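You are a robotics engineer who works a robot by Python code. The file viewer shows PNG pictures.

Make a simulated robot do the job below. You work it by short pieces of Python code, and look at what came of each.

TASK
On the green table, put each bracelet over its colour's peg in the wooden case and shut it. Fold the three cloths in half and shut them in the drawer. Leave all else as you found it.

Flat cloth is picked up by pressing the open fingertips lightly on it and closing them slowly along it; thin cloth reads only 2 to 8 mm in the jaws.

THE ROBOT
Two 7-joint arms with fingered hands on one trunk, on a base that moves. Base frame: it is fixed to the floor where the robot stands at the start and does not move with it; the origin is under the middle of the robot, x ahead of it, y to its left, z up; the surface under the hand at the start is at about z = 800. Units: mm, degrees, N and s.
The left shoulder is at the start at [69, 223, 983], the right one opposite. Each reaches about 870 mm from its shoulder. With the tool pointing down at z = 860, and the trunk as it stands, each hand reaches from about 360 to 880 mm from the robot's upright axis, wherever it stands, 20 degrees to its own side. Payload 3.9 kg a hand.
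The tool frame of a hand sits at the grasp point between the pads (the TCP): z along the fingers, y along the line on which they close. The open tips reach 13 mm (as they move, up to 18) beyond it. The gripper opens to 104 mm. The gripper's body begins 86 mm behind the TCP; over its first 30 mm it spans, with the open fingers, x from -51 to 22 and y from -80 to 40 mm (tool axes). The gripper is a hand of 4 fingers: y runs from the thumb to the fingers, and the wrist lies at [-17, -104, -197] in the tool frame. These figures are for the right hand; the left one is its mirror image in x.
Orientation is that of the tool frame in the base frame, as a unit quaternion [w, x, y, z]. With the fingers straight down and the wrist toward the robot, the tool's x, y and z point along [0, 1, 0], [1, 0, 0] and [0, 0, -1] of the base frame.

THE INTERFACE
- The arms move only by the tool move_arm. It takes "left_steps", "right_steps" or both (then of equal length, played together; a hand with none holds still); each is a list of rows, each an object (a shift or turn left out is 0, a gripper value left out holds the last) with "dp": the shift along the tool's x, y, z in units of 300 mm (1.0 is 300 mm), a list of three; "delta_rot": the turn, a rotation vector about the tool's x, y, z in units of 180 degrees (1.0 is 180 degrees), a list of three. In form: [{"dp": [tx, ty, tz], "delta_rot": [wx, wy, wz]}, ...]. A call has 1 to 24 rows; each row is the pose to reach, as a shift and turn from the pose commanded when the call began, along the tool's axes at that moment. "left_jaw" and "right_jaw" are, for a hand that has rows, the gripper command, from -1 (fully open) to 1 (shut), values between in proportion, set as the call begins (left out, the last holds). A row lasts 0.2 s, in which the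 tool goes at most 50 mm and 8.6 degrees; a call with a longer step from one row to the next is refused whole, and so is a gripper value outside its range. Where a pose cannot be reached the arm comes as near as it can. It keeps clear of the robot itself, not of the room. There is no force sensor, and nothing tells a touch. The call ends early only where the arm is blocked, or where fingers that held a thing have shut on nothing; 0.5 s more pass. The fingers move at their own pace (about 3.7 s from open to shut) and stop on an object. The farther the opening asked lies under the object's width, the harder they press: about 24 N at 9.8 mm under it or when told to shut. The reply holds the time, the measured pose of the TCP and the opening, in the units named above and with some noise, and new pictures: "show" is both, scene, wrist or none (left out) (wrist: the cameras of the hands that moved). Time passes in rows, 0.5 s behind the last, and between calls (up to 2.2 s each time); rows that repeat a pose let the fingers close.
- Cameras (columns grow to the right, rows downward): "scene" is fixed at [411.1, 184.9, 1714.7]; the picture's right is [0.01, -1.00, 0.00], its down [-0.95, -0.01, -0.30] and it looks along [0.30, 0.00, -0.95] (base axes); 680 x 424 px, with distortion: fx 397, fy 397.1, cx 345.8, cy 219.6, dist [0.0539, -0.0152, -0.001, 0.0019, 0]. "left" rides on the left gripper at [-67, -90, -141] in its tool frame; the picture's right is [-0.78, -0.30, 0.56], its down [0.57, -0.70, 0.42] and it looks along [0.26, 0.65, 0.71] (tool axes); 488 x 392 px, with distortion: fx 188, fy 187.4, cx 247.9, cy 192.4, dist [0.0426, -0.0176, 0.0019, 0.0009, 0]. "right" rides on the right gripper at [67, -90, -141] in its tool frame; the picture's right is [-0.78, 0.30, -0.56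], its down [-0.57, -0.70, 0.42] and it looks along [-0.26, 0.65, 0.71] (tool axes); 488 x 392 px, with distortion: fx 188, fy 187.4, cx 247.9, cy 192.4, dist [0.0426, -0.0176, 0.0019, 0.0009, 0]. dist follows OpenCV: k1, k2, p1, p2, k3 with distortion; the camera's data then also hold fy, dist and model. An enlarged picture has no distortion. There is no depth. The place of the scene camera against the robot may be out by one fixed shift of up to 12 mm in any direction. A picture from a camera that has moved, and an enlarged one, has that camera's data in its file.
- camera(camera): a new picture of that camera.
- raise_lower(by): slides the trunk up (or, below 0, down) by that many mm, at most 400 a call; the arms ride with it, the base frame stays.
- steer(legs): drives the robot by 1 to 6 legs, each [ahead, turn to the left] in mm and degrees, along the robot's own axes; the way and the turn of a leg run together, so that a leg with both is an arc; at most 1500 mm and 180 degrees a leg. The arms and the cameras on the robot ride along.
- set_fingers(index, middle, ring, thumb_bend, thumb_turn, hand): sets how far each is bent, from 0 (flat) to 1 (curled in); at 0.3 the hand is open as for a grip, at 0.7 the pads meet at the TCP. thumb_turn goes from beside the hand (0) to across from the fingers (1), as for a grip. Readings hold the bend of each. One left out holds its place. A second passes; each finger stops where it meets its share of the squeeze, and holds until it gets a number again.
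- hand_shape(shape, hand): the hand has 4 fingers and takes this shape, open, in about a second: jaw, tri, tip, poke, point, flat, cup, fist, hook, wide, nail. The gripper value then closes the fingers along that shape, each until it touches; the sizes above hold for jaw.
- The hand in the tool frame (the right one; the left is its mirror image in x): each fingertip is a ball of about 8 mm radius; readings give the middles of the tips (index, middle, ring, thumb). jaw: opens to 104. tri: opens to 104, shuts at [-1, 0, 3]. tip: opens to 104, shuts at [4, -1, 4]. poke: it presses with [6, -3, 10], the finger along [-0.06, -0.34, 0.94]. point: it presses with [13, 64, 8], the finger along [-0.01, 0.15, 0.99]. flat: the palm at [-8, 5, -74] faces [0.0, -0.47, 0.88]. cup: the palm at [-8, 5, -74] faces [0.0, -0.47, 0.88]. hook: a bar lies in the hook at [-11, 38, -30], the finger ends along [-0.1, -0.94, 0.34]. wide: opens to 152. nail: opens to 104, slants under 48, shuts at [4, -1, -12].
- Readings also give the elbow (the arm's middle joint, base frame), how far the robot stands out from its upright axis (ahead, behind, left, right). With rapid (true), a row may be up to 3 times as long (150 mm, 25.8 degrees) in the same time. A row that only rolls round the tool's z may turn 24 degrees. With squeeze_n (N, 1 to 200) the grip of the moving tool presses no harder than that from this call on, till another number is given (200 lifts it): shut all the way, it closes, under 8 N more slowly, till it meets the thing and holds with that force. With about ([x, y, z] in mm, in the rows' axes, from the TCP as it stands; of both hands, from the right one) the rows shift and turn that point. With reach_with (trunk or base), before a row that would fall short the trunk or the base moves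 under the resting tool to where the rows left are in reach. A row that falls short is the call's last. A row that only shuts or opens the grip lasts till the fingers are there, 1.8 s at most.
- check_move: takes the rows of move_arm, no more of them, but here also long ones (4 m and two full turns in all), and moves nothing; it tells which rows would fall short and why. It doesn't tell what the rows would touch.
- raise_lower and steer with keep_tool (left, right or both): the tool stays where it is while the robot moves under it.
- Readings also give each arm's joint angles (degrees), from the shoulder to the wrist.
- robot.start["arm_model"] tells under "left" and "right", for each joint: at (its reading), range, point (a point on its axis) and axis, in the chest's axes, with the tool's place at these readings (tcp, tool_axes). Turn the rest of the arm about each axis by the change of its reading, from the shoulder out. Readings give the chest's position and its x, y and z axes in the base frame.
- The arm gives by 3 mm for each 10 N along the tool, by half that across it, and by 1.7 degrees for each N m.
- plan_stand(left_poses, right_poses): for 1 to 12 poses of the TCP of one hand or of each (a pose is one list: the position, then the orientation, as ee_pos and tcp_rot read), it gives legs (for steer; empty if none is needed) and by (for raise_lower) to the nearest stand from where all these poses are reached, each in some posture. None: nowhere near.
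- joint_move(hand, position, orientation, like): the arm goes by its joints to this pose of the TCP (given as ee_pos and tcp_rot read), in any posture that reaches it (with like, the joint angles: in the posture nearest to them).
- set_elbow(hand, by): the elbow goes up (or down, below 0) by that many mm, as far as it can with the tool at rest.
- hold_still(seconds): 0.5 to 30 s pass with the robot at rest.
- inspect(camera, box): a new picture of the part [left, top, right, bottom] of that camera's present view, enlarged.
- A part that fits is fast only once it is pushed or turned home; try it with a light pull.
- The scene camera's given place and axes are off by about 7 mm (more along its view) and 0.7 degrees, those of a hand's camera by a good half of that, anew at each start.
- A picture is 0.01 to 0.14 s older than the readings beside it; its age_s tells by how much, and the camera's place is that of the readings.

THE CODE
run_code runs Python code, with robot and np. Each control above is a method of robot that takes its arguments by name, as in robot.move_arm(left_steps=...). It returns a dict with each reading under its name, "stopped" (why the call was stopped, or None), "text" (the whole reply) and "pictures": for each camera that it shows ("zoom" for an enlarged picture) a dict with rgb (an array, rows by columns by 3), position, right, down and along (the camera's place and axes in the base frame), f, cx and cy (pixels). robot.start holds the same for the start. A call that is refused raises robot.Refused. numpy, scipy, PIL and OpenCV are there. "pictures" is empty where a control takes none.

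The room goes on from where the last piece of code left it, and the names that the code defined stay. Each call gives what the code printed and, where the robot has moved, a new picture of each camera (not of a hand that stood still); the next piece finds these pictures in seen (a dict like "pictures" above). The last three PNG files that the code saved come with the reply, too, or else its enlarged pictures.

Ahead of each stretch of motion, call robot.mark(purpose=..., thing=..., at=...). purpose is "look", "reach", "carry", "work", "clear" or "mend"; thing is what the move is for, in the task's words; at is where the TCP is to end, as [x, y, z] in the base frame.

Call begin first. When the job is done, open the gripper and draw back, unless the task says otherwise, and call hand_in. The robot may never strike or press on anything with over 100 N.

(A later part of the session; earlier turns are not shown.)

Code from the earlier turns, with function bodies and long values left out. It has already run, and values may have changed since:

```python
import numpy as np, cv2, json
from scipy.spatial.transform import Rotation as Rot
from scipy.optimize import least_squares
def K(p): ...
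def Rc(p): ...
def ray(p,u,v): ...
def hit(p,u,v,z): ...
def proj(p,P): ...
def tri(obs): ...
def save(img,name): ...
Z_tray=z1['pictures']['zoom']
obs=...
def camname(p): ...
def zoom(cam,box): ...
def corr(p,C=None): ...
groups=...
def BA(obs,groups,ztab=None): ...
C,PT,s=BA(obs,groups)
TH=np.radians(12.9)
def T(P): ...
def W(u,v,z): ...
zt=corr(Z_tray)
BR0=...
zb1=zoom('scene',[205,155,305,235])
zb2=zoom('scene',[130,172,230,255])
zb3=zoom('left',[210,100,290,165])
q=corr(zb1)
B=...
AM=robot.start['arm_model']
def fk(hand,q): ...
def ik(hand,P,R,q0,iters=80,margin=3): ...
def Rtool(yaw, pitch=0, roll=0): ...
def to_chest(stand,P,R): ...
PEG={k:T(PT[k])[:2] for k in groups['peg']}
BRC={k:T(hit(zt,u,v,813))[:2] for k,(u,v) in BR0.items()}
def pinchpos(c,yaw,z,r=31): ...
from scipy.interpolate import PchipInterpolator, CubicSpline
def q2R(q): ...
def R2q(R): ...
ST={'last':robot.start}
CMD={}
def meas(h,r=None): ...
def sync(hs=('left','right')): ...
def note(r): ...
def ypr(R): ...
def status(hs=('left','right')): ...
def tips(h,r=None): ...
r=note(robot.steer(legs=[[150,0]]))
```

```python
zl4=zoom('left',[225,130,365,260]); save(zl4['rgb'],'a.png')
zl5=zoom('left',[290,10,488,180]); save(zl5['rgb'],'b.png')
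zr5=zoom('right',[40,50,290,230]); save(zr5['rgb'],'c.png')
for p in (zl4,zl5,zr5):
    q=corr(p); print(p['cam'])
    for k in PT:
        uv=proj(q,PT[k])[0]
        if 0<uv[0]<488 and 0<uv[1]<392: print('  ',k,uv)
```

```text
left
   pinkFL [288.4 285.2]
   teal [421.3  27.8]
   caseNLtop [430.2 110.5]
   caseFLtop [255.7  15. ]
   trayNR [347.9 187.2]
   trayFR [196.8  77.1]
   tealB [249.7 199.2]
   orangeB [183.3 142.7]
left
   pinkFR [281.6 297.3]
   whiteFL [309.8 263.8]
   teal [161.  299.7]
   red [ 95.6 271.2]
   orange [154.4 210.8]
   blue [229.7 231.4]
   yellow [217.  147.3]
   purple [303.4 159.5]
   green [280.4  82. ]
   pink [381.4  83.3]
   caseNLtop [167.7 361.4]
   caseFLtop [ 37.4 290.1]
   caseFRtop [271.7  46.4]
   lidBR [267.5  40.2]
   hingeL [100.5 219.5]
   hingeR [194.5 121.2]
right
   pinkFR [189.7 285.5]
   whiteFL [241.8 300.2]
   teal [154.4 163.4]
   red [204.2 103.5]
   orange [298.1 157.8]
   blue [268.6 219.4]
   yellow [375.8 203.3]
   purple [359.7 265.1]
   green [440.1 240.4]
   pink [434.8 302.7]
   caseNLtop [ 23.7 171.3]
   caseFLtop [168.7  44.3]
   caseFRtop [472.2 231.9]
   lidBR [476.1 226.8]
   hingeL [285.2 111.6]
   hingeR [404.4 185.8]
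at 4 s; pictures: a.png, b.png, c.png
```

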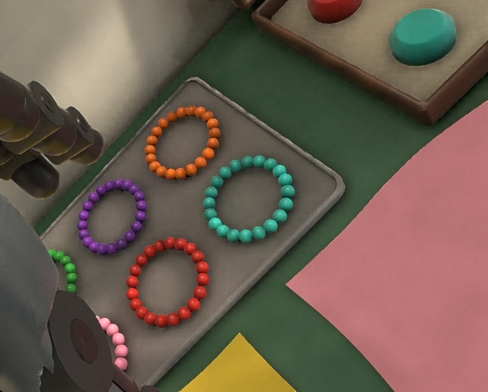

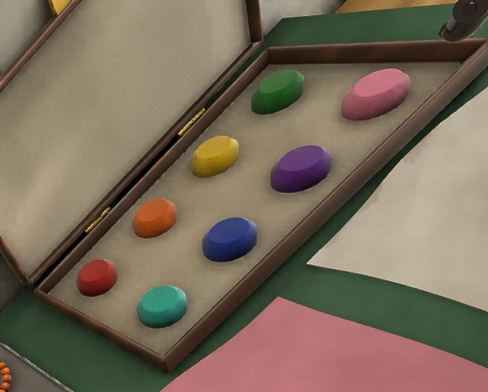

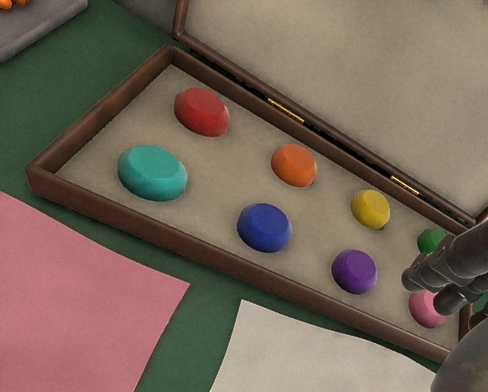

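```python
add={'pinkFL':[(zl4,286.5,285)],'trayNR':[(zl4,344,186)],'trayFR':[(zl4,194,77)],'tealB':[(zl4,249,198.5)],'orangeB':[(zl4,183,142.5)],
'pinkFR':[(zl5,278.5,297),(zr5,190.5,284)],'whiteFL':[(zl5,306.5,264),(zr5,242,299.5)],
'teal':[(zl5,161,299),(zr5,155,162)],'red':[(zl5,96,271),(zr5,205,102)],'orange':[(zl5,155,210),(zr5,298,157)],'blue':[(zl5,230,231),(zr5,269,218)],
'yellow':[(zl5,217,147),(zr5,376,202)],'purple':[(zl5,303,160),(zr5,360,264)],'green':[(zl5,280,82)],'pink':[(zl5,380,83)],
'caseNLtop':[(zl5,166,361),(zr5,27,169)],'caseFLtop':[(zl5,36,290),(zr5,170,44)],'caseFRtop':[(zl5,269,47)],'hingeL':[(zl5,98,220),(zr5,286,110)],'hingeR':[(zl5,192,122),(zr5,404,185)]}
for k in add: obs[k]+=add[k]
C,PT,s=BA(obs,groups); CORR=C
with np.printoptions(precision=2): print(s.cost,C)
for k in PT: print(k,T(PT[k]),tri([(corr(p,C),u,v) for p,u,v in obs[k]])[1])
zt=corr(Z_tray)
PEG={k:T(PT[k])[:2] for k in groups['peg']}
BRC={k:T(hit(zt,u,v,PT['tealB'][2]))[:2] for k,(u,v) in BR0.items()}; print(BRC)

def path(start,wps,vmax=40,wmax=7.5,n=None,ease=(True,True)):
    """smooth path from start through the waypoints [(P,R)], as a list of poses, one per row"""
    ps=[start]+list(wps); P=np.array([p for p,_ in ps]); Rs=Rot.from_matrix(np.array([R for _,R in ps]))
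    d=[max(np.linalg.norm(P[i+1]-P[i])/vmax,np.degrees((Rs[i].inv()*Rs[i+1]).magnitude())/wmax,1e-3) for i in range(len(P)-1)]
    t=np.r_[0,np.cumsum(d)]; fp=PchipInterpolator(t,P)
    rv=(Rs[0].inv()*Rs).as_rotvec(); fr=PchipInterpolator(t,rv)
    def gen(n):
        w=np.ones(n)
        if n>=3:
            if ease[0]: w[0]=0.55
            if ease[1]: w[-1]=0.4; w[-2]=min(w[-2],0.8)
        s=np.cumsum(w)/w.sum()*t[-1]
        return [(fp(x),(Rs[0]*Rot.from_rotvec(fr(x))).as_matrix()) for x in s]
    if n: return gen(n)
    n=max(1,int(np.ceil(t[-1])))
    while True:
        g=gen(n); gg=[start]+g
        if all(np.linalg.norm(gg[i+1][0]-gg[i][0])<=min(49,vmax*1.12) and np.degrees(Rot.from_matrix(gg[i][1].T@gg[i+1][1]).magnitude())<=min(8.4,wmax*1.12) for i in range(n)): return g
        n+=1
def rows(h,poses):
    P0,R0=CMD[h]
    return [{'dp':[float(x) for x in R0.T@(P-P0)/300],'delta_rot':[float(x) for x in Rot.from_matrix(R0.T@R).as_rotvec()/np.pi]} for P,R in poses]
def run(L=None,R=None,lj=None,rj=None,check=False,**kw):
    n=max(len(L or []),len(R or [])); a={}
    if L: L=L+[L[-1]]*(n-len(L))
    if R: R=R+[R[-1]]*(n-len(R))
    for i in range(0,n,24):
        a={}
        if L: a['left_steps']=rows('left',L[i:i+24])
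        if R: a['right_steps']=rows('right',R[i:i+24])
        if check: r=robot.check_move(**a); print(r['text']); return r
        if lj is not None: a['left_jaw']=float(lj)
        if rj is not None: a['right_jaw']=float(rj)
        r=note(robot.move_arm(**a,**kw))
        for h,p in (('left',L),('right',R)):
            if p:
                CMD[h]=p[i:i+24][-1]
                if r['stopped']: CMD[h]=meas(h)
        if r['stopped']: print('STOPPED',r['stopped']); break
    return r
def both(Lw,Rw,**kw):
    n=max(len(path(CMD['left'],Lw,**kw)),len(path(CMD['right'],Rw,**kw)))
    return path(CMD['left'],Lw,n=n,**kw),path(CMD['right'],Rw,n=n,**kw)
def jaw(w): return float(np.clip(1-2*w/104,-1,1))
YAW=-50
L,R=both([(pinchpos(BRC['teal'],YAW,870),Rtool(YAW))],[(W(70,-410,940),Rtool(30))])
print(len(L)); _=run(L,R,check=True)
```

```text
46.31493828916962 {'scene': array([-3.16,  2.93,  8.96,  0.43, -0.25,  0.37]), 'left': array([-1.08,  1.93, -5.87, -0.51,  0.12, -0.13]), 'right': array([ 1.7 , -0.73, 13.61, -0.12, -0.59,  0.43])}
pinkNL [ 12.2 131.1 802. ] [0.0, 0.0]
pinkNR [   3.7 -117.5  801.8] [0.0, 0.0]
yelNR [  9.8 165.  802.1] [0.1, 0.1]
pinkFR [ 256.  -128.8  801.6] [0.9, 0.6, 1.1, 0.4, 0.6]
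pinkFL [264.4 120.4 801.9] [0.6, 0.4, 0.3]
whiteFL [ 259.9 -164.3  802.2] [0.4, 0.2, 0.5, 0.9, 0.8]
teal [323.1 -73.3 825.4] [1.3, 0.9, 2.4, 0.2, 0.7]
red [406.7 -73.3 825.2] [1.2, 1.4, 1.5, 0.6, 0.8]
orange [ 406.7 -157.2  825.5] [1.3, 0.6, 1.7, 0.5, 0.6]
blue [ 323.5 -156.9  825.5] [1.4, 1.0, 3.0, 0.1, 1.0]
yellow [ 406.4 -241.7  825.6] [1.4, 0.3, 1.6, 0.2, 0.5]
purple [ 322.9 -240.5  825.5] [1.3, 0.9, 3.0, 0.5, 0.8]
green [ 406.9 -324.8  825.4] [0.7, 0.2, 0.5]
pink [ 322.8 -325.1  825.3] [0.1, 0.2, 0.3]
caseNLtop [274.6 -25.7 824.2] [0.8, 0.7, 0.9, 0.2, 0.8]
caseFLtop [451.8 -25.9 823.9] [0.8, 0.8, 0.3, 0.2]
caseFRtop [ 452.8 -372.   824.1] [0.5, 0.6, 0.7]
lidTR [ 482.6 -372.7 1003.1] [0.0, 0.0]
lidTL [ 482.9  -23.  1002.8] [0.3, 0.3]
lidBR [ 458.  -373.4  829.7] [0.1, 0.1]
hingeL [ 455.4 -129.   826.4] [1.0, 0.5, 0.6, 1.0, 0.4]
hingeR [ 456.1 -269.   826.3] [0.4, 0.8, 0.1, 0.8, 0.5]
handleL [-32.3  56.4 741. ] [0.4, 0.4]
handleR [-30.2 -56.4 740.9] [2.1, 2.1]
trayNR [284.2  43.  808.7] [1.5, 0.9, 0.7]
trayFR [466.7  44.9 808.6] [1.8, 1.5, 0.6]
tealB [331.4  94.2 810.2] [0.3, 0.7, 0.4]
orangeB [419.9  96.6 810.2] [0.4, 0.5, 0.7]
{'blue': array([413.2, 365.4]), 'green': array([415.5, 276.2]), 'purple': array([417.1, 185.9]), 'orange': array([420. ,  96.6]), 'yellow': array([325.2, 363.8]), 'pink': array([327.8, 274.1]), 'red': array([329.1, 184. ]), 'teal': array([331.5,  94.1])}
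7
right hand would fall short: row 7 (row 7: joint 7 at its end (1 is at the shoulder); short by 15.0 mm and 5.0 degrees; another posture of the arm reaches the last pose; with reach_with the robot looks for a place from which the rows are in reach)
left fingertips at the last pose, as now bent (base frame): [[747.0, 339.0, 866.0], [762.0, 356.0, 865.0], [776.0, 375.0, 869.0], [660.0, 420.0, 869.0]]
right fingertips at the last pose, as now bent (base frame): [[625.0, -136.0, 937.0], [642.0, -152.0, 936.0], [658.0, -170.0, 940.0], [546.0, -226.0, 939.0]]
at 4 s; pictures: scene
```

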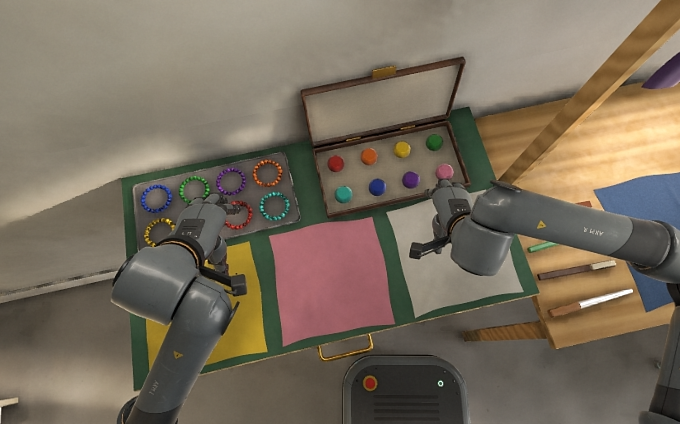

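```python
L,R=both([(pinchpos(BRC['teal'],YAW,865),Rtool(YAW))],[(W(80,-405,945),Rtool(8))])
r=run(L,R,check=True)
if 'short' not in r['text']:
    robot.mark(purpose='reach',thing='teal bracelet',at=[float(x) for x in L[-1][0]])
    r=note(robot.hand_shape(shape='tip',hand='left')); print(r['left_fingertips'],r['left_bend'],r['left_grip_width'])
    r=run(L,R,lj=jaw(24)); status(); print(r['left_fingertips'],r['left_bend'])
```

```text
every row is in reach
left fingertips at the last pose, as now bent (base frame): [[747.0, 339.0, 861.0], [762.0, 356.0, 860.0], [776.0, 375.0, 864.0], [660.0, 420.0, 864.0]]
right fingertips at the last pose, as now bent (base frame): [[650.0, -146.0, 942.0], [659.0, -167.0, 941.0], [668.0, -189.0, 945.0], [543.0, -199.0, 944.0]]
[[-11.9, 57.6, 3.6], [11.1, -3.1, -44.0], [30.0, -6.8, -51.6], [-0.9, -60.1, 0.4]] [0.32, 0.92, 0.93, 0.3, 0.98] 98.3
t 6.6 stopped None base [-315.  -130.9] -12.9 chest z 1083.1
  left T [311.8 117.4 864. ] ypr [-50.   -0.2  -0.1] w 22.1 err [ 0.3 -0.3 -1. ] elbow [-67.9 302.6 965. ] q [ 12.   63.3   2.1 106.7  79.6 -75.3 -18.1]
  right T [  80.7 -405.2  945. ] ypr [ 8.1 -0.1 -0.1] w 103.7 err [ 0.7 -0.1  0. ] elbow [-289.5 -647.2 1167.2] q [  56.4  101.8  -46.1  130.4  -91.5   54.7 -148.9]
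[[-8.2, 17.2, 4.4], [10.4, -3.1, -45.7], [30.3, -6.6, -54.5], [-0.2, -20.1, 2.9]] [0.63, 0.93, 0.95, 0.61, 1.0]
at 7 s; pictures: scene, right, left
```

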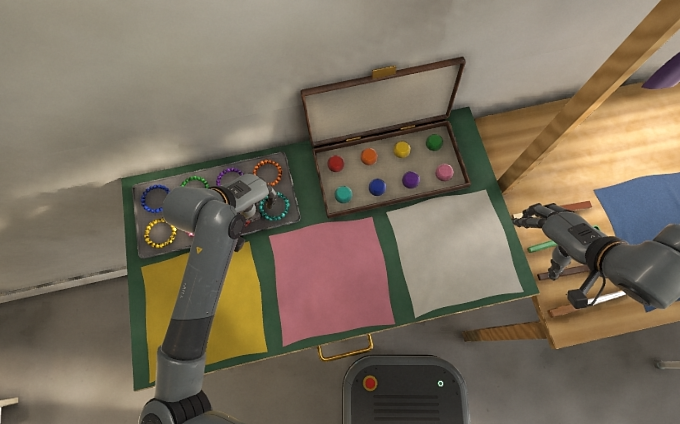

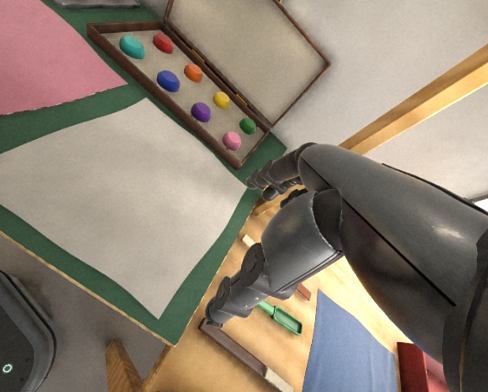

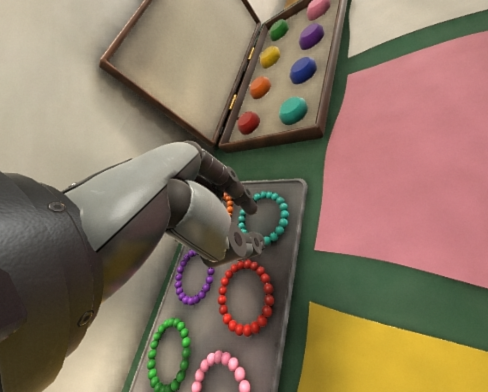

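```python
def overlay(p,pts=(),circles=(),name='a.png',scale=2):
    q=corr(p); im=cv2.resize(p['rgb'],None,fx=scale,fy=scale,interpolation=cv2.INTER_CUBIC)
    f=lambda uv:(int(round((uv[0]+.5)*scale-.5)),int(round((uv[1]+.5)*scale-.5)))
    for P,rad in pts:
        d=(P-q['position'])@q['along']
        if d<=10: continue
        uv=proj(q,P)[0]
        cv2.circle(im,f(uv),max(1,int(rad/d*q['f']*scale)),(255,255,0),1,cv2.LINE_AA); cv2.circle(im,f(uv),1,(255,0,0),-1)
    for c,rad in circles:
        a=np.linspace(0,2*np.pi,48); Ps=c+rad*np.stack([np.cos(a),np.sin(a),0*a],1)
        cv2.polylines(im,[np.array([f(x) for x in proj(q,Ps)],np.int32)],True,(255,255,255),1,cv2.LINE_AA)
    save(im,name)
z=zoom('left',[200,150,320,280]); tp=tips('left'); print(T(tp))
overlay(z,[(tp[0],8),(tp[3],8)],[(W(*BRC[k],810.2),31.2) for k in BRC])
z6=z
```

```text
[[316.6  99.  859.6]
 [317.9 126.4 909.7]
 [330.9 141.9 918.5]
 [298.7 132.7 861.2]]
at 7 s; pictures: a.png
```

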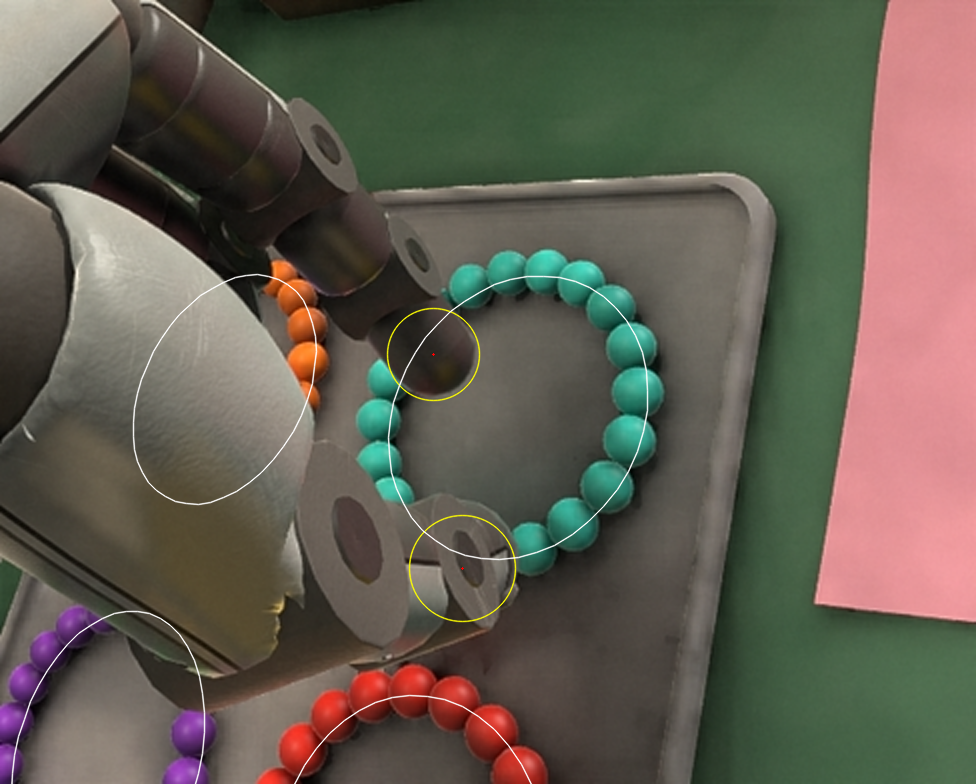

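```python
q=corr(z6)
bt=[(470,286),(508,273),(546,271),(581,282),(611,306),(631,345),(637,391),(629,439),(607,486),(573,524),(531,548),(380,461),(378,419)]
br=[(303,748),(336,714),(373,694),(413,690),(454,702),(491,731),(518,769)]
def fitring(Ps,r=31.2):
    s=least_squares(lambda c:np.linalg.norm(Ps-c,axis=1)-r,Ps.mean(0)); return s.x,s.fun
for z_ in (807,810,813):
    Ps=T(np.array([hit(q,u/2-.25,v/2-.25,z_) for u,v in bt]))[:,:2]
    s=least_squares(lambda c:np.linalg.norm(Ps-c[:2],axis=1)-c[2],[*Ps.mean(0),31]); print(z_,s.x,np.abs(s.fun).max())
Ps=T(np.array([hit(q,u/2-.25,v/2-.25,810) for u,v in bt]))[:,:2]; c,_=fitring(Ps)
print(c,BRC['teal'],np.degrees(np.arctan2(*(Ps-c).T[::-1])))
print(np.sort(np.degrees(np.arctan2(*(lambda P:(P-P.mean(0)))(T(np.array([hit(corr(zb1),u,v,810) for u,v in B['teal']]))[:,:2]).T[::-1]))))
```

```text
807 [336.4  92.6  32.3] 0.27860713794029124
810 [334.4  93.4  31.8] 0.27445690861017624
813 [332.4  94.2  31.3] 0.27030667886107196
[334.1  93.2] [331.5  94.1] [ -58.7  -76.9  -94.8 -112.4 -130.5 -149.7 -168.5  173.4  155.   137.   119.    30.1   11.8]
[-168.5 -150.4 -131.4 -112.6  -96.   -78.5  -61.8  -43.   -23.9   -6.1   11.8   29.9   47.7   66.3   83.3  100.8  118.7  136.9  154.5  173.4]
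at 7 s; pictures: none, as the robot has not moved
```

```python
OFF=np.array([-12.5,28.6,0])   # ring centre in the left tool frame when pinched
def ringpose(c,yaw,z,pitch=0):
    R=Rtool(yaw,pitch); o=R@OFF; o[2]=0
    return (W(c[0],c[1],z)-o,R)
c=np.array([333,93.7])
p=ringpose(c,-36,817.5)
L=path(CMD['left'],[ringpose(c,-37,836),p],vmax=16,wmax=6); print(len(L))
robot.mark(purpose='reach',thing='teal bracelet',at=[float(x) for x in p[0]])
r=run(L); status(['left']); print(r['left_fingertips'],r['left_bend']); print(T(tips('left')))
z=zoom('left',[180,150,320,290]); tp=tips('left')
overlay(z,[(tp[0],8),(tp[3],8)],[(W(*c,810.2),31.2)])
```

```text
4
t 7.9 stopped None base [-315.  -130.9] -12.8 chest z 1083.2
  left T [318.2 120.4 819.9] ypr [-36.    0.2   0.3] w 22.7 err [ 1.  -0.   2.4] elbow [-86.  300.5 944.9] q [  7.   60.5  -1.4 109.1  65.7 -67.3  -3.6]
[[-7.7, 17.8, 3.9], [10.4, -3.1, -45.7], [30.3, -6.6, -54.5], [-0.1, -21.0, 2.3]] [0.62, 0.93, 0.95, 0.62, 1.0]
[[328.1 103.7 816. ]
 [321.6 130.5 865.6]
 [330.4 148.7 874.5]
 [301.2 132.7 817.5]]
at 8 s; pictures: scene, left, a.png
```

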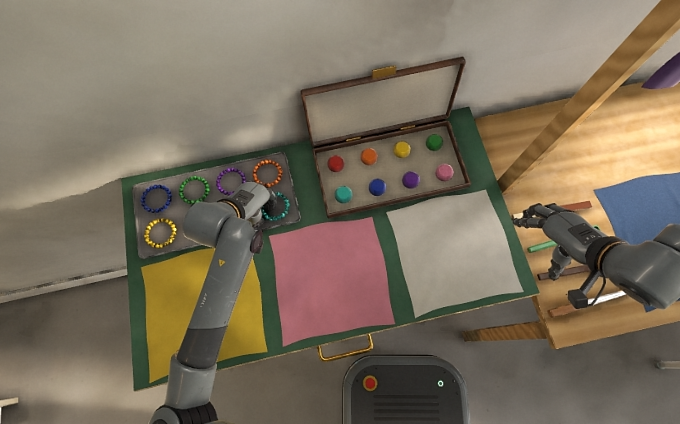

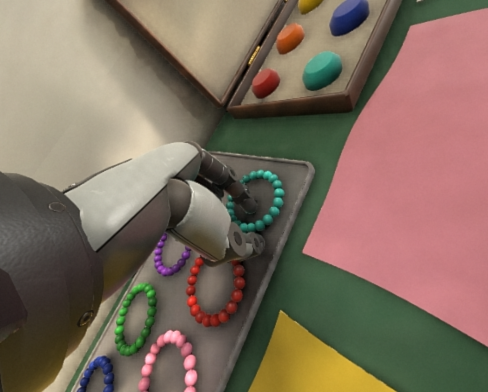

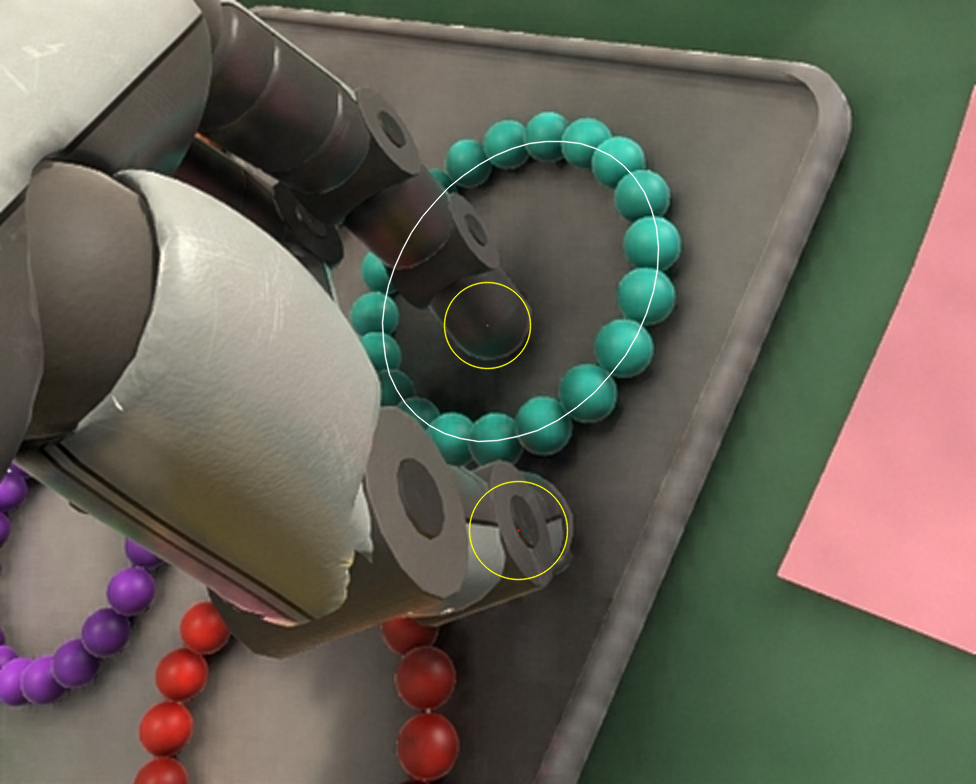

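```python
p=ringpose(c,-36,820.3)
r=run([p]*3,lj=1,squeeze_n=8); status(['left']); print(r['left_fingertips'],r['left_bend'])
z=zoom('left',[180,150,320,290]); tp=tips('left')
overlay(z,[(tp[0],8),(tp[3],8)],[(W(*c,812),31.2)])
if r['left_grip_width']>3:
    robot.mark(purpose='carry',thing='teal bracelet',at=[float(x) for x in ringpose(c,-36,865)[0]])
    r=run(path(CMD['left'],[ringpose(c,-36,865)],vmax=14)); status(['left']); print(r['left_fingertips'],r['left_bend'])
    z=zoom('left',[180,150,320,290]); tp=tips('left')
    overlay(z,[(tp[0],8),(tp[3],8)],[(W(*c,857),31.2)],name='b.png')
```

```text
t 8.9 stopped None base [-315.  -130.9] -12.9 chest z 1083.0
  left T [317.5 120.3 820.9] ypr [-36.1  -0.    0.2] w 0.0 err [ 0.3 -0.3  0.6] elbow [-85.8 301.3 946. ] q [  7.1  60.7  -1.3 109.1  66.  -67.7  -3.5]
[[-7.1, 9.2, 5.5], [10.4, -3.1, -45.7], [30.3, -6.6, -54.5], [0.7, -9.9, 4.3]] [0.67, 0.93, 0.95, 0.7, 1.0]
at 9 s; pictures: scene, left, a.png
```

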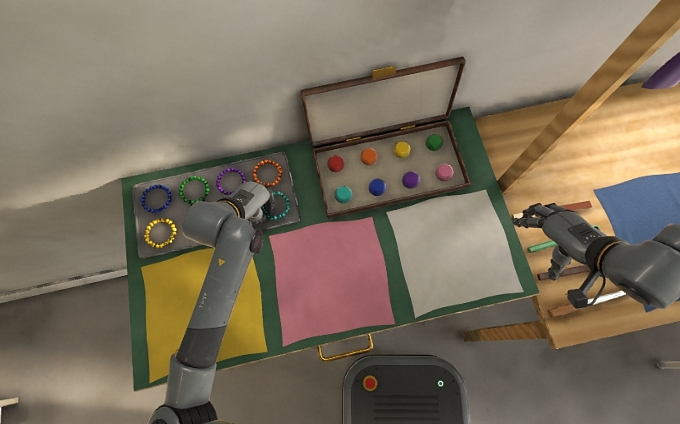

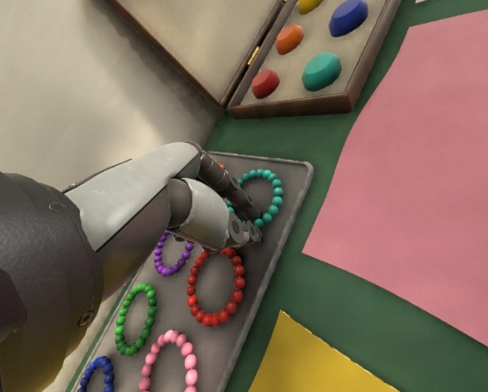

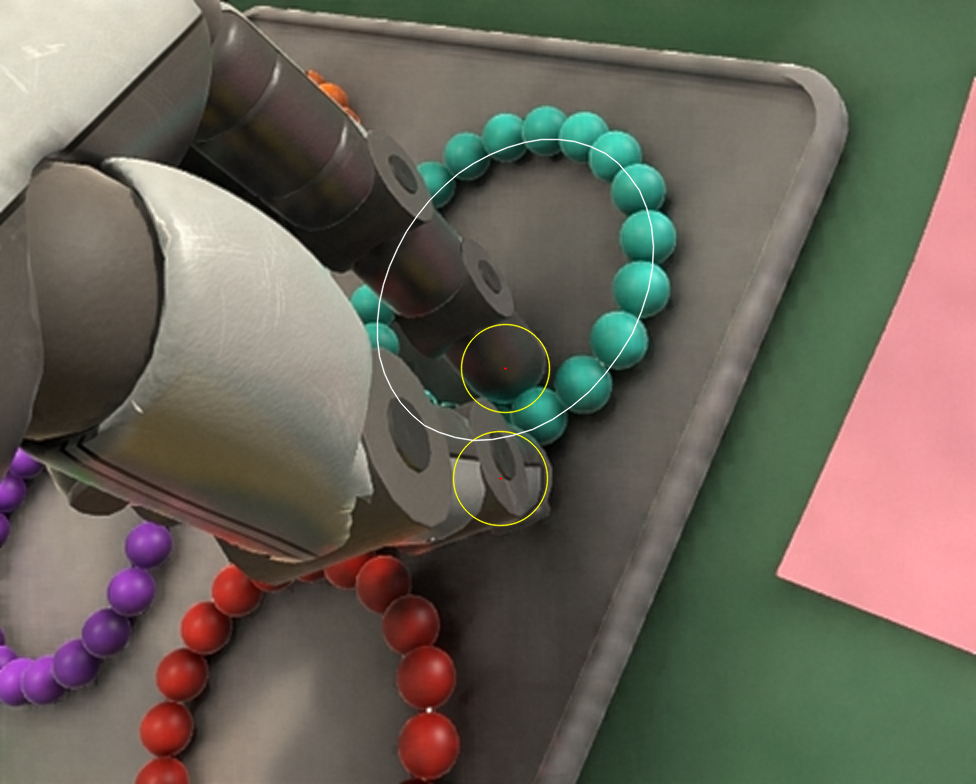

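```python
robot.mark(purpose='carry',thing='teal bracelet',at=[float(x) for x in ringpose(c,-36,860)[0]])
r=run(path(CMD['left'],[ringpose(c,-36,860)],vmax=12)); status(['left']); print(r['left_fingertips'],r['left_bend'])
z=zoom('left',[180,150,320,290]); tp=tips('left')
overlay(z,[(tp[0],8),(tp[3],8)],[(W(*c,852),31.2)],name='b.png')
```

```text
t 10.4 stopped None base [-315.  -130.9] -12.9 chest z 1083.0
  left T [317.4 120.4 859.6] ypr [-36.1  -0.    0.2] w 0.0 err [ 0.2 -0.2 -0.4] elbow [-77.7 304.8 959.2] q [  9.1  63.    1.3 110.6  68.9 -71.6  -1.9]
[[-7.0, 5.6, 4.5], [10.5, -2.9, -49.7], [30.7, -7.0, -58.3], [1.0, -5.2, 3.0]] [0.7, 0.96, 0.98, 0.7, 1.0]
at 10 s; pictures: scene, left, b.png
```

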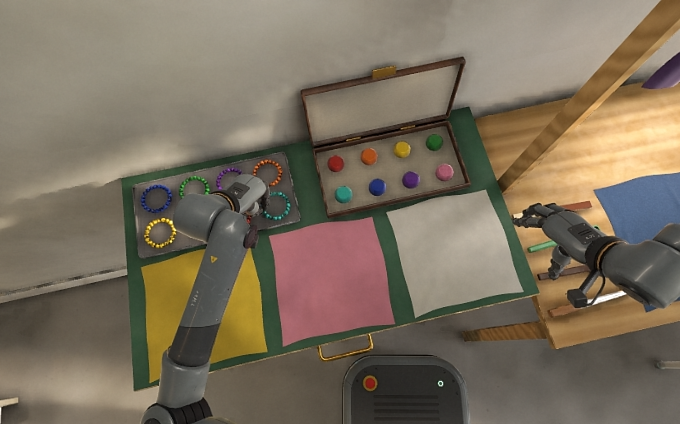

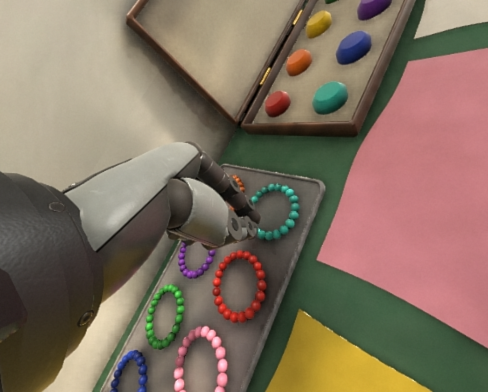

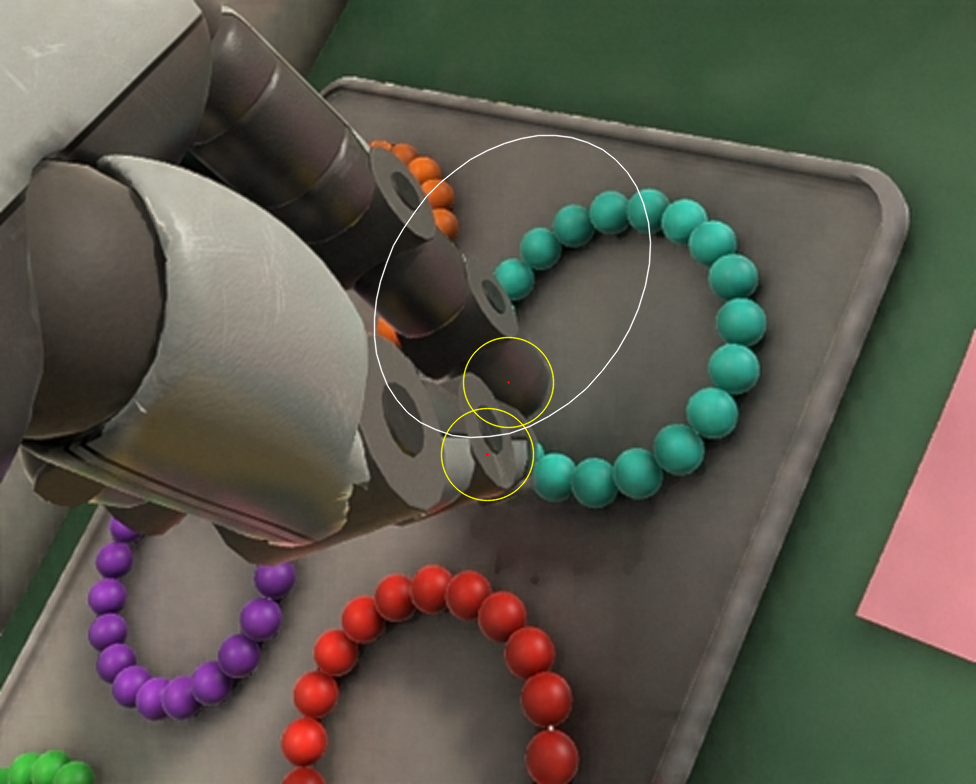

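```python
robot.mark(purpose='mend',thing='teal bracelet',at=[float(x) for x in ringpose(c,-36,840)[0]])
r=note(robot.hand_shape(shape='nail',hand='left')); print(r['left_fingertips'],r['left_bend'],r['left_grip_width'])
L=path(CMD['left'],[ringpose(c,-36,836)],n=6)
r=run(L,lj=jaw(21),squeeze_n=5); status(['left']); print(r['left_fingertips'],r['left_bend'])
z=zoom('left',[180,150,320,290]); tp=tips('left'); print(T(tp))
overlay(z,[(tp[0],8),(tp[3],8)],[(W(*c,813),31.2)],name='b.png')
```

```text
[[-11.9, 54.7, 3.7], [11.3, -4.1, -46.3], [29.7, -6.5, -53.6], [-1.2, -55.9, 1.8]] [0.33, 0.93, 0.95, 0.36, 0.98] 93.6
t 13.1 stopped None base [-315.  -130.9] -12.9 chest z 1083.0
  left T [317.2 120.5 835.4] ypr [-36.1  -0.    0.2] w 25.0 err [ 0.  -0.1 -0.6] elbow [-83.4 302.9 951. ] q [  7.7  61.6  -0.2 109.9  67.1 -69.2  -2.9]
[[-9.5, 17.7, -11.7], [10.5, -3.8, -45.2], [29.3, -7.8, -54.6], [-0.7, -22.4, -12.9]] [0.72, 0.93, 0.95, 0.5, 1.0]
[[325.9 102.4 847.1]
 [320.3 131.1 880.6]
 [328.1 148.7 890.1]
 [298.7 133.1 848.3]]
at 13 s; pictures: scene, left, b.png
```

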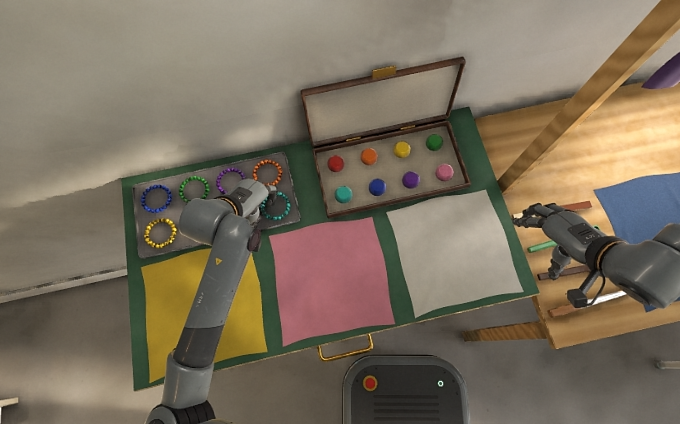

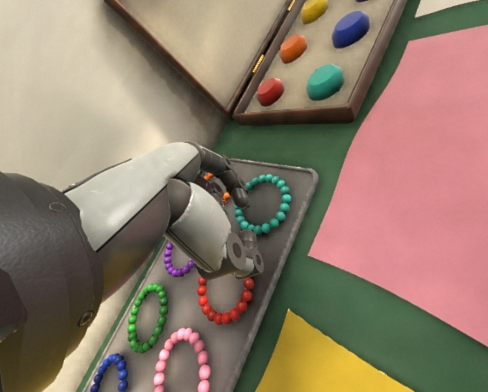

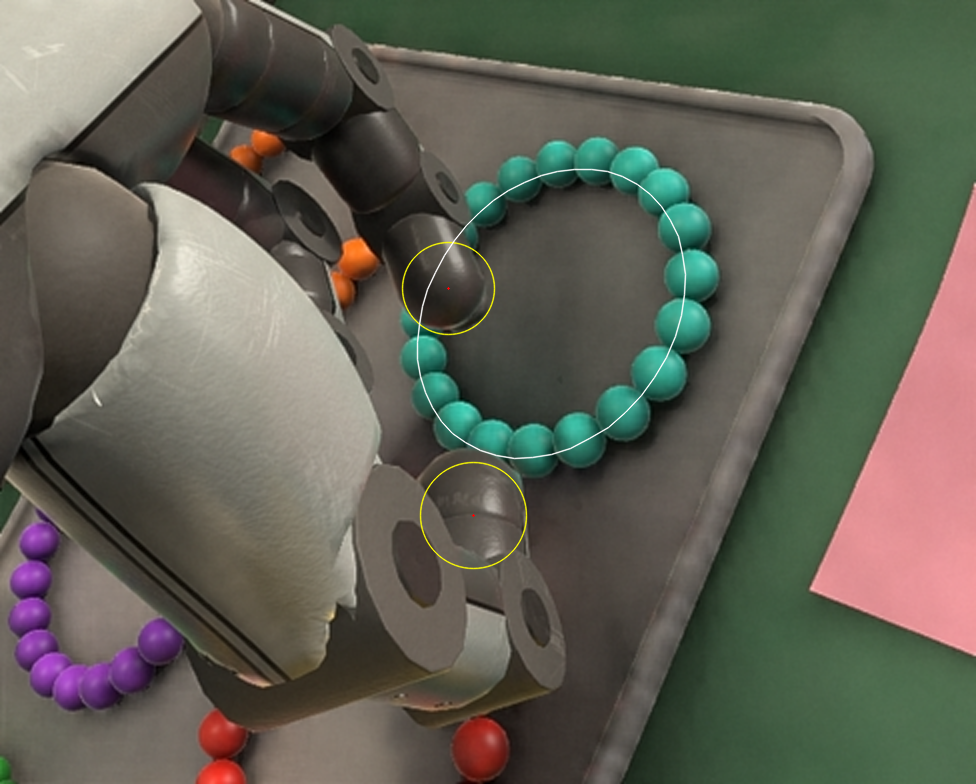

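```python
q=corr(z)
bt=[(486,202),(520,178),(557,162),(596,160),(635,169),(664,191),(685,227),(691,274),(683,326),(659,373),(623,413),(579,440),(533,450),(458,424),(436,393),(424,357)]
Ps=T(np.array([hit(q,u/2-.25,v/2-.25,813) for u,v in bt]))[:,:2]
s=least_squares(lambda c:np.linalg.norm(Ps-c[:2],axis=1)-c[2],[*Ps.mean(0),31]); print(s.x,s.fun); c=s.x[:2]
print(np.degrees(np.arctan2(*(Ps-c).T[::-1])))
OFF=np.array([-13,28,0.])
p=ringpose(c,-36,804)
r=run(path(CMD['left'],[p],vmax=12)); status(['left']); print(r['left_fingertips'],r['left_bend'])
z=zoom('left',[180,150,320,290]); tp=tips('left'); print(T(tp))
overlay(z,[(tp[0],8),(tp[3],8)],[(W(*c,813),31.2)],name='b.png')
```

```text
[332.5  91.5  31.4] [ 0.1  0.   0.3 -0.1  0.1 -0.  -0.1 -0.4 -0.   0.   0.2  0.3  0.1 -0.1 -0.3 -0.1]
[ -29.   -46.3  -63.4  -81.3 -100.  -117.1 -135.5 -154.4 -173.4  168.8  150.9  133.   114.9   78.9   61.    43.4]
t 14.3 stopped None base [-315.  -130.9] -12.9 chest z 1083.0
  left T [317.4 118.4 802.9] ypr [-36.   -0.    0.2] w 20.9 err [-0.1 -0.1 -1.1] elbow [-88.4 298.9 940. ] q [  6.5  59.5  -2.7 108.5  64.5 -65.9  -4. ]
[[-8.5, 16.5, -12.6], [11.1, -3.8, -46.2], [29.7, -6.9, -54.0], [-0.8, -18.8, -13.0]] [0.72, 0.93, 0.95, 0.5, 1.0]
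[[325.7 101.8 815.5]
 [320.8 129.5 849.1]
 [329.2 146.4 857. ]
 [301.7 128.8 815.9]]
at 14 s; pictures: scene, left, b.png
```

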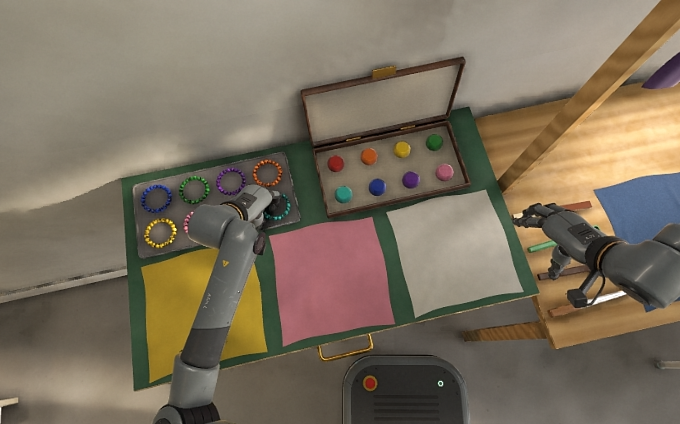

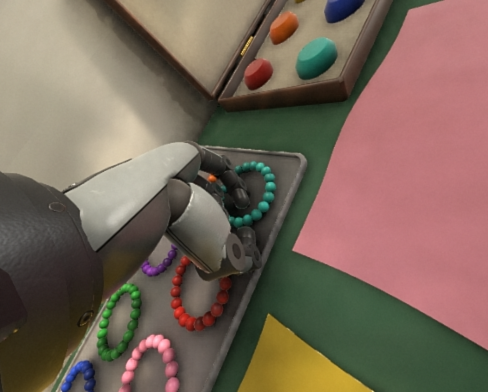

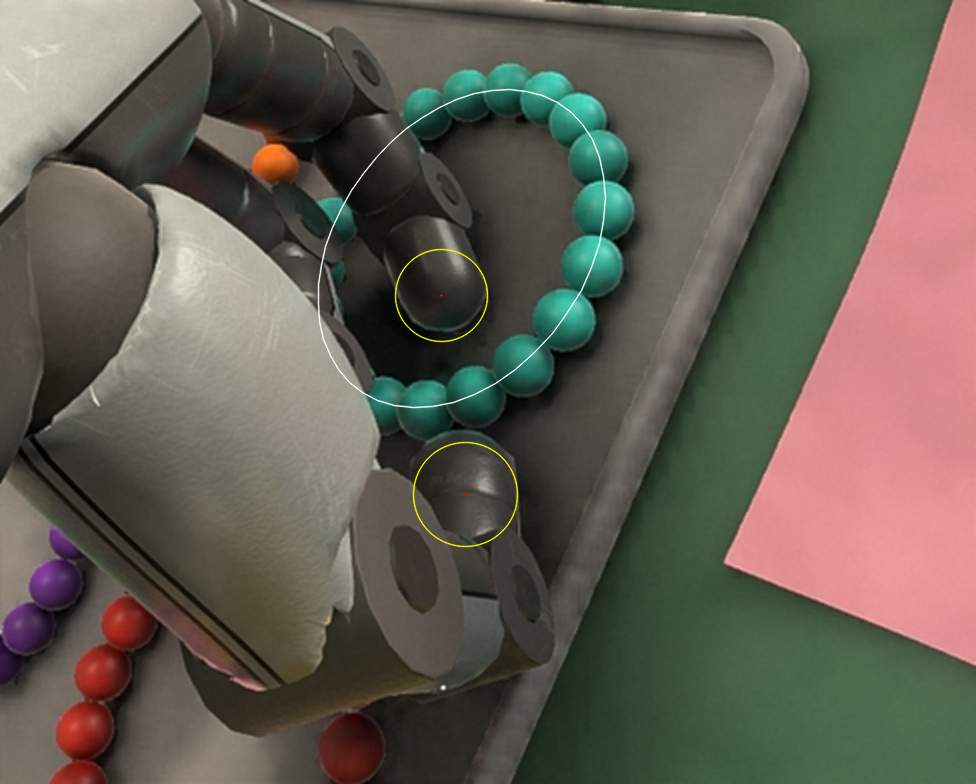

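```python
p=ringpose(c,-36,800)
r=run([p]); status(['left']); print(r['left_fingertips'],r['left_bend'])
if meas('left')[0][2]-800<0.0:
    p=ringpose(c,-36,797.5); r=run([p]); status(['left']); print(r['left_fingertips'],r['left_bend'])
z=zoom('left',[180,150,320,290]); tp=tips('left'); print(T(tp))
overlay(z,[(tp[0],8),(tp[3],8)],[(W(*c,813),31.2)],name='b.png')
```

```text
t 14.8 stopped None base [-315.  -130.9] -12.9 chest z 1083.2
  left T [317.7 118.1 802.3] ypr [-36.    0.3   0.2] w 21.1 err [ 0.3 -0.3  2.3] elbow [-88.4 297.9 939.1] q [  6.4  59.4  -2.8 108.3  64.3 -65.6  -4.1]
[[-8.5, 16.5, -12.6], [11.1, -3.8, -46.2], [29.7, -6.9, -54.0], [-0.8, -18.8, -13.0]] [0.72, 0.93, 0.95, 0.5, 1.0]
[[326.  101.6 814.9]
 [320.9 129.3 848.5]
 [329.2 146.2 856.4]
 [301.9 128.5 815.2]]
at 15 s; pictures: scene, b.png
```

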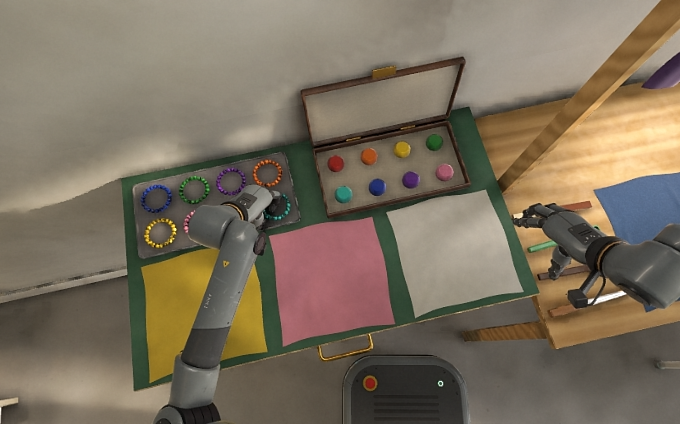

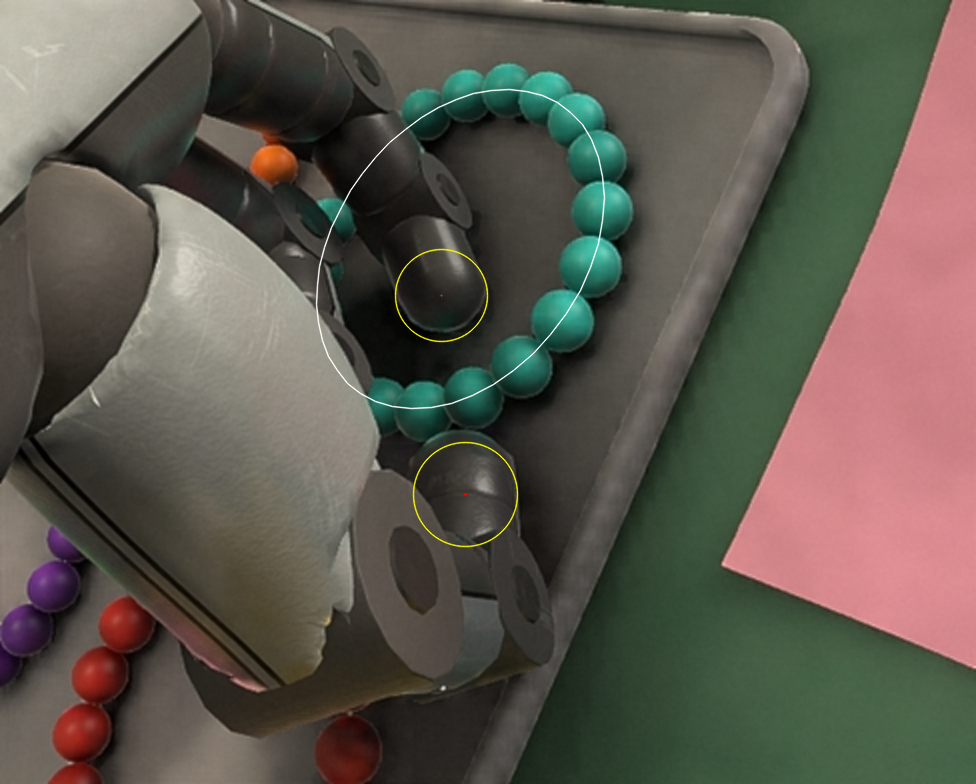

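```python
p=ringpose(c,-36,802.5)
r=run([p]*5,lj=1,squeeze_n=5); status(['left']); print(r['left_fingertips'],r['left_bend'])
z=zoom('left',[180,150,320,290]); tp=tips('left')
overlay(z,[(tp[0],8),(tp[3],8)],[(W(*c,813),31.2)])
```

```text
t 16.3 stopped None base [-315.  -130.9] -12.9 chest z 1083.1
  left T [317.8 118.  802.3] ypr [-36.   -0.    0.2] w 6.5 err [ 0.4 -0.4 -0.2] elbow [-88.4 297.9 939.1] q [  6.5  59.4  -2.9 108.4  64.4 -65.8  -4. ]
[[-8.2, 8.5, -11.8], [11.3, -2.7, -49.6], [30.6, -7.1, -57.0], [-1.2, -12.9, -14.2]] [0.75, 0.95, 0.97, 0.5, 1.0]
at 16 s; pictures: scene, left, a.png
```

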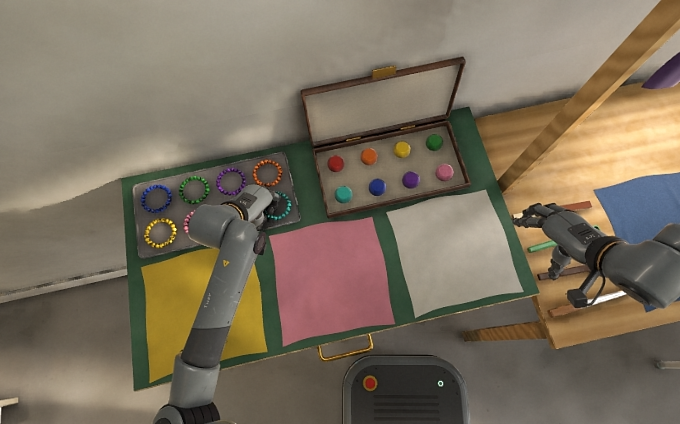

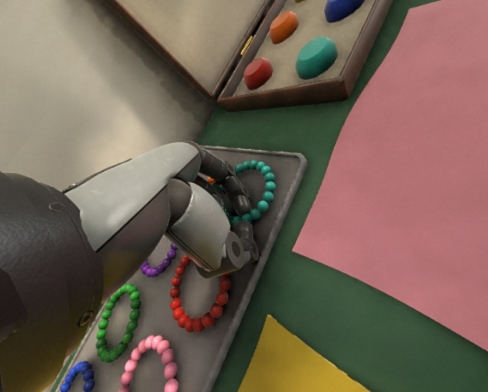

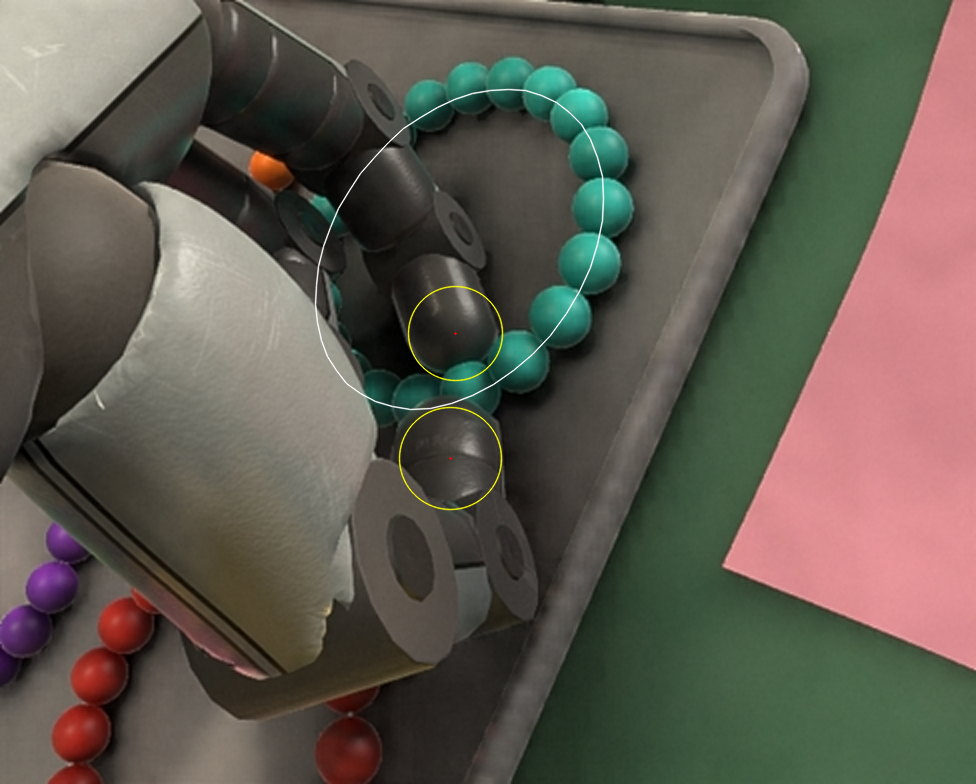

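```python
p=ringpose(c,-36,845)
robot.mark(purpose='carry',thing='teal bracelet',at=[float(x) for x in p[0]])
r=run(path(CMD['left'],[p],vmax=8.5)); status(['left']); print(r['left_fingertips'],r['left_bend'])
z=zoom('left',[180,150,320,290]); tp=tips('left')
overlay(z,[(tp[0],8),(tp[3],8)],[(W(*c,855.5),31.2)])
```

```text
t 17.9 stopped None base [-315.  -130.9] -12.9 chest z 1082.9
  left T [317.8 117.9 844.5] ypr [-36.2  -0.    0.2] w 5.8 err [ 0.4 -0.5 -0.5] elbow [-80.  303.1 954.1] q [  8.6  62.    0.  110.2  67.5 -70.1  -2.2]
[[-8.2, 8.5, -11.8], [11.4, -2.4, -54.6], [30.5, -5.7, -63.5], [-0.6, -11.8, -13.9]] [0.75, 0.99, 1.0, 0.5, 1.0]
at 18 s; pictures: scene, left, a.png
```

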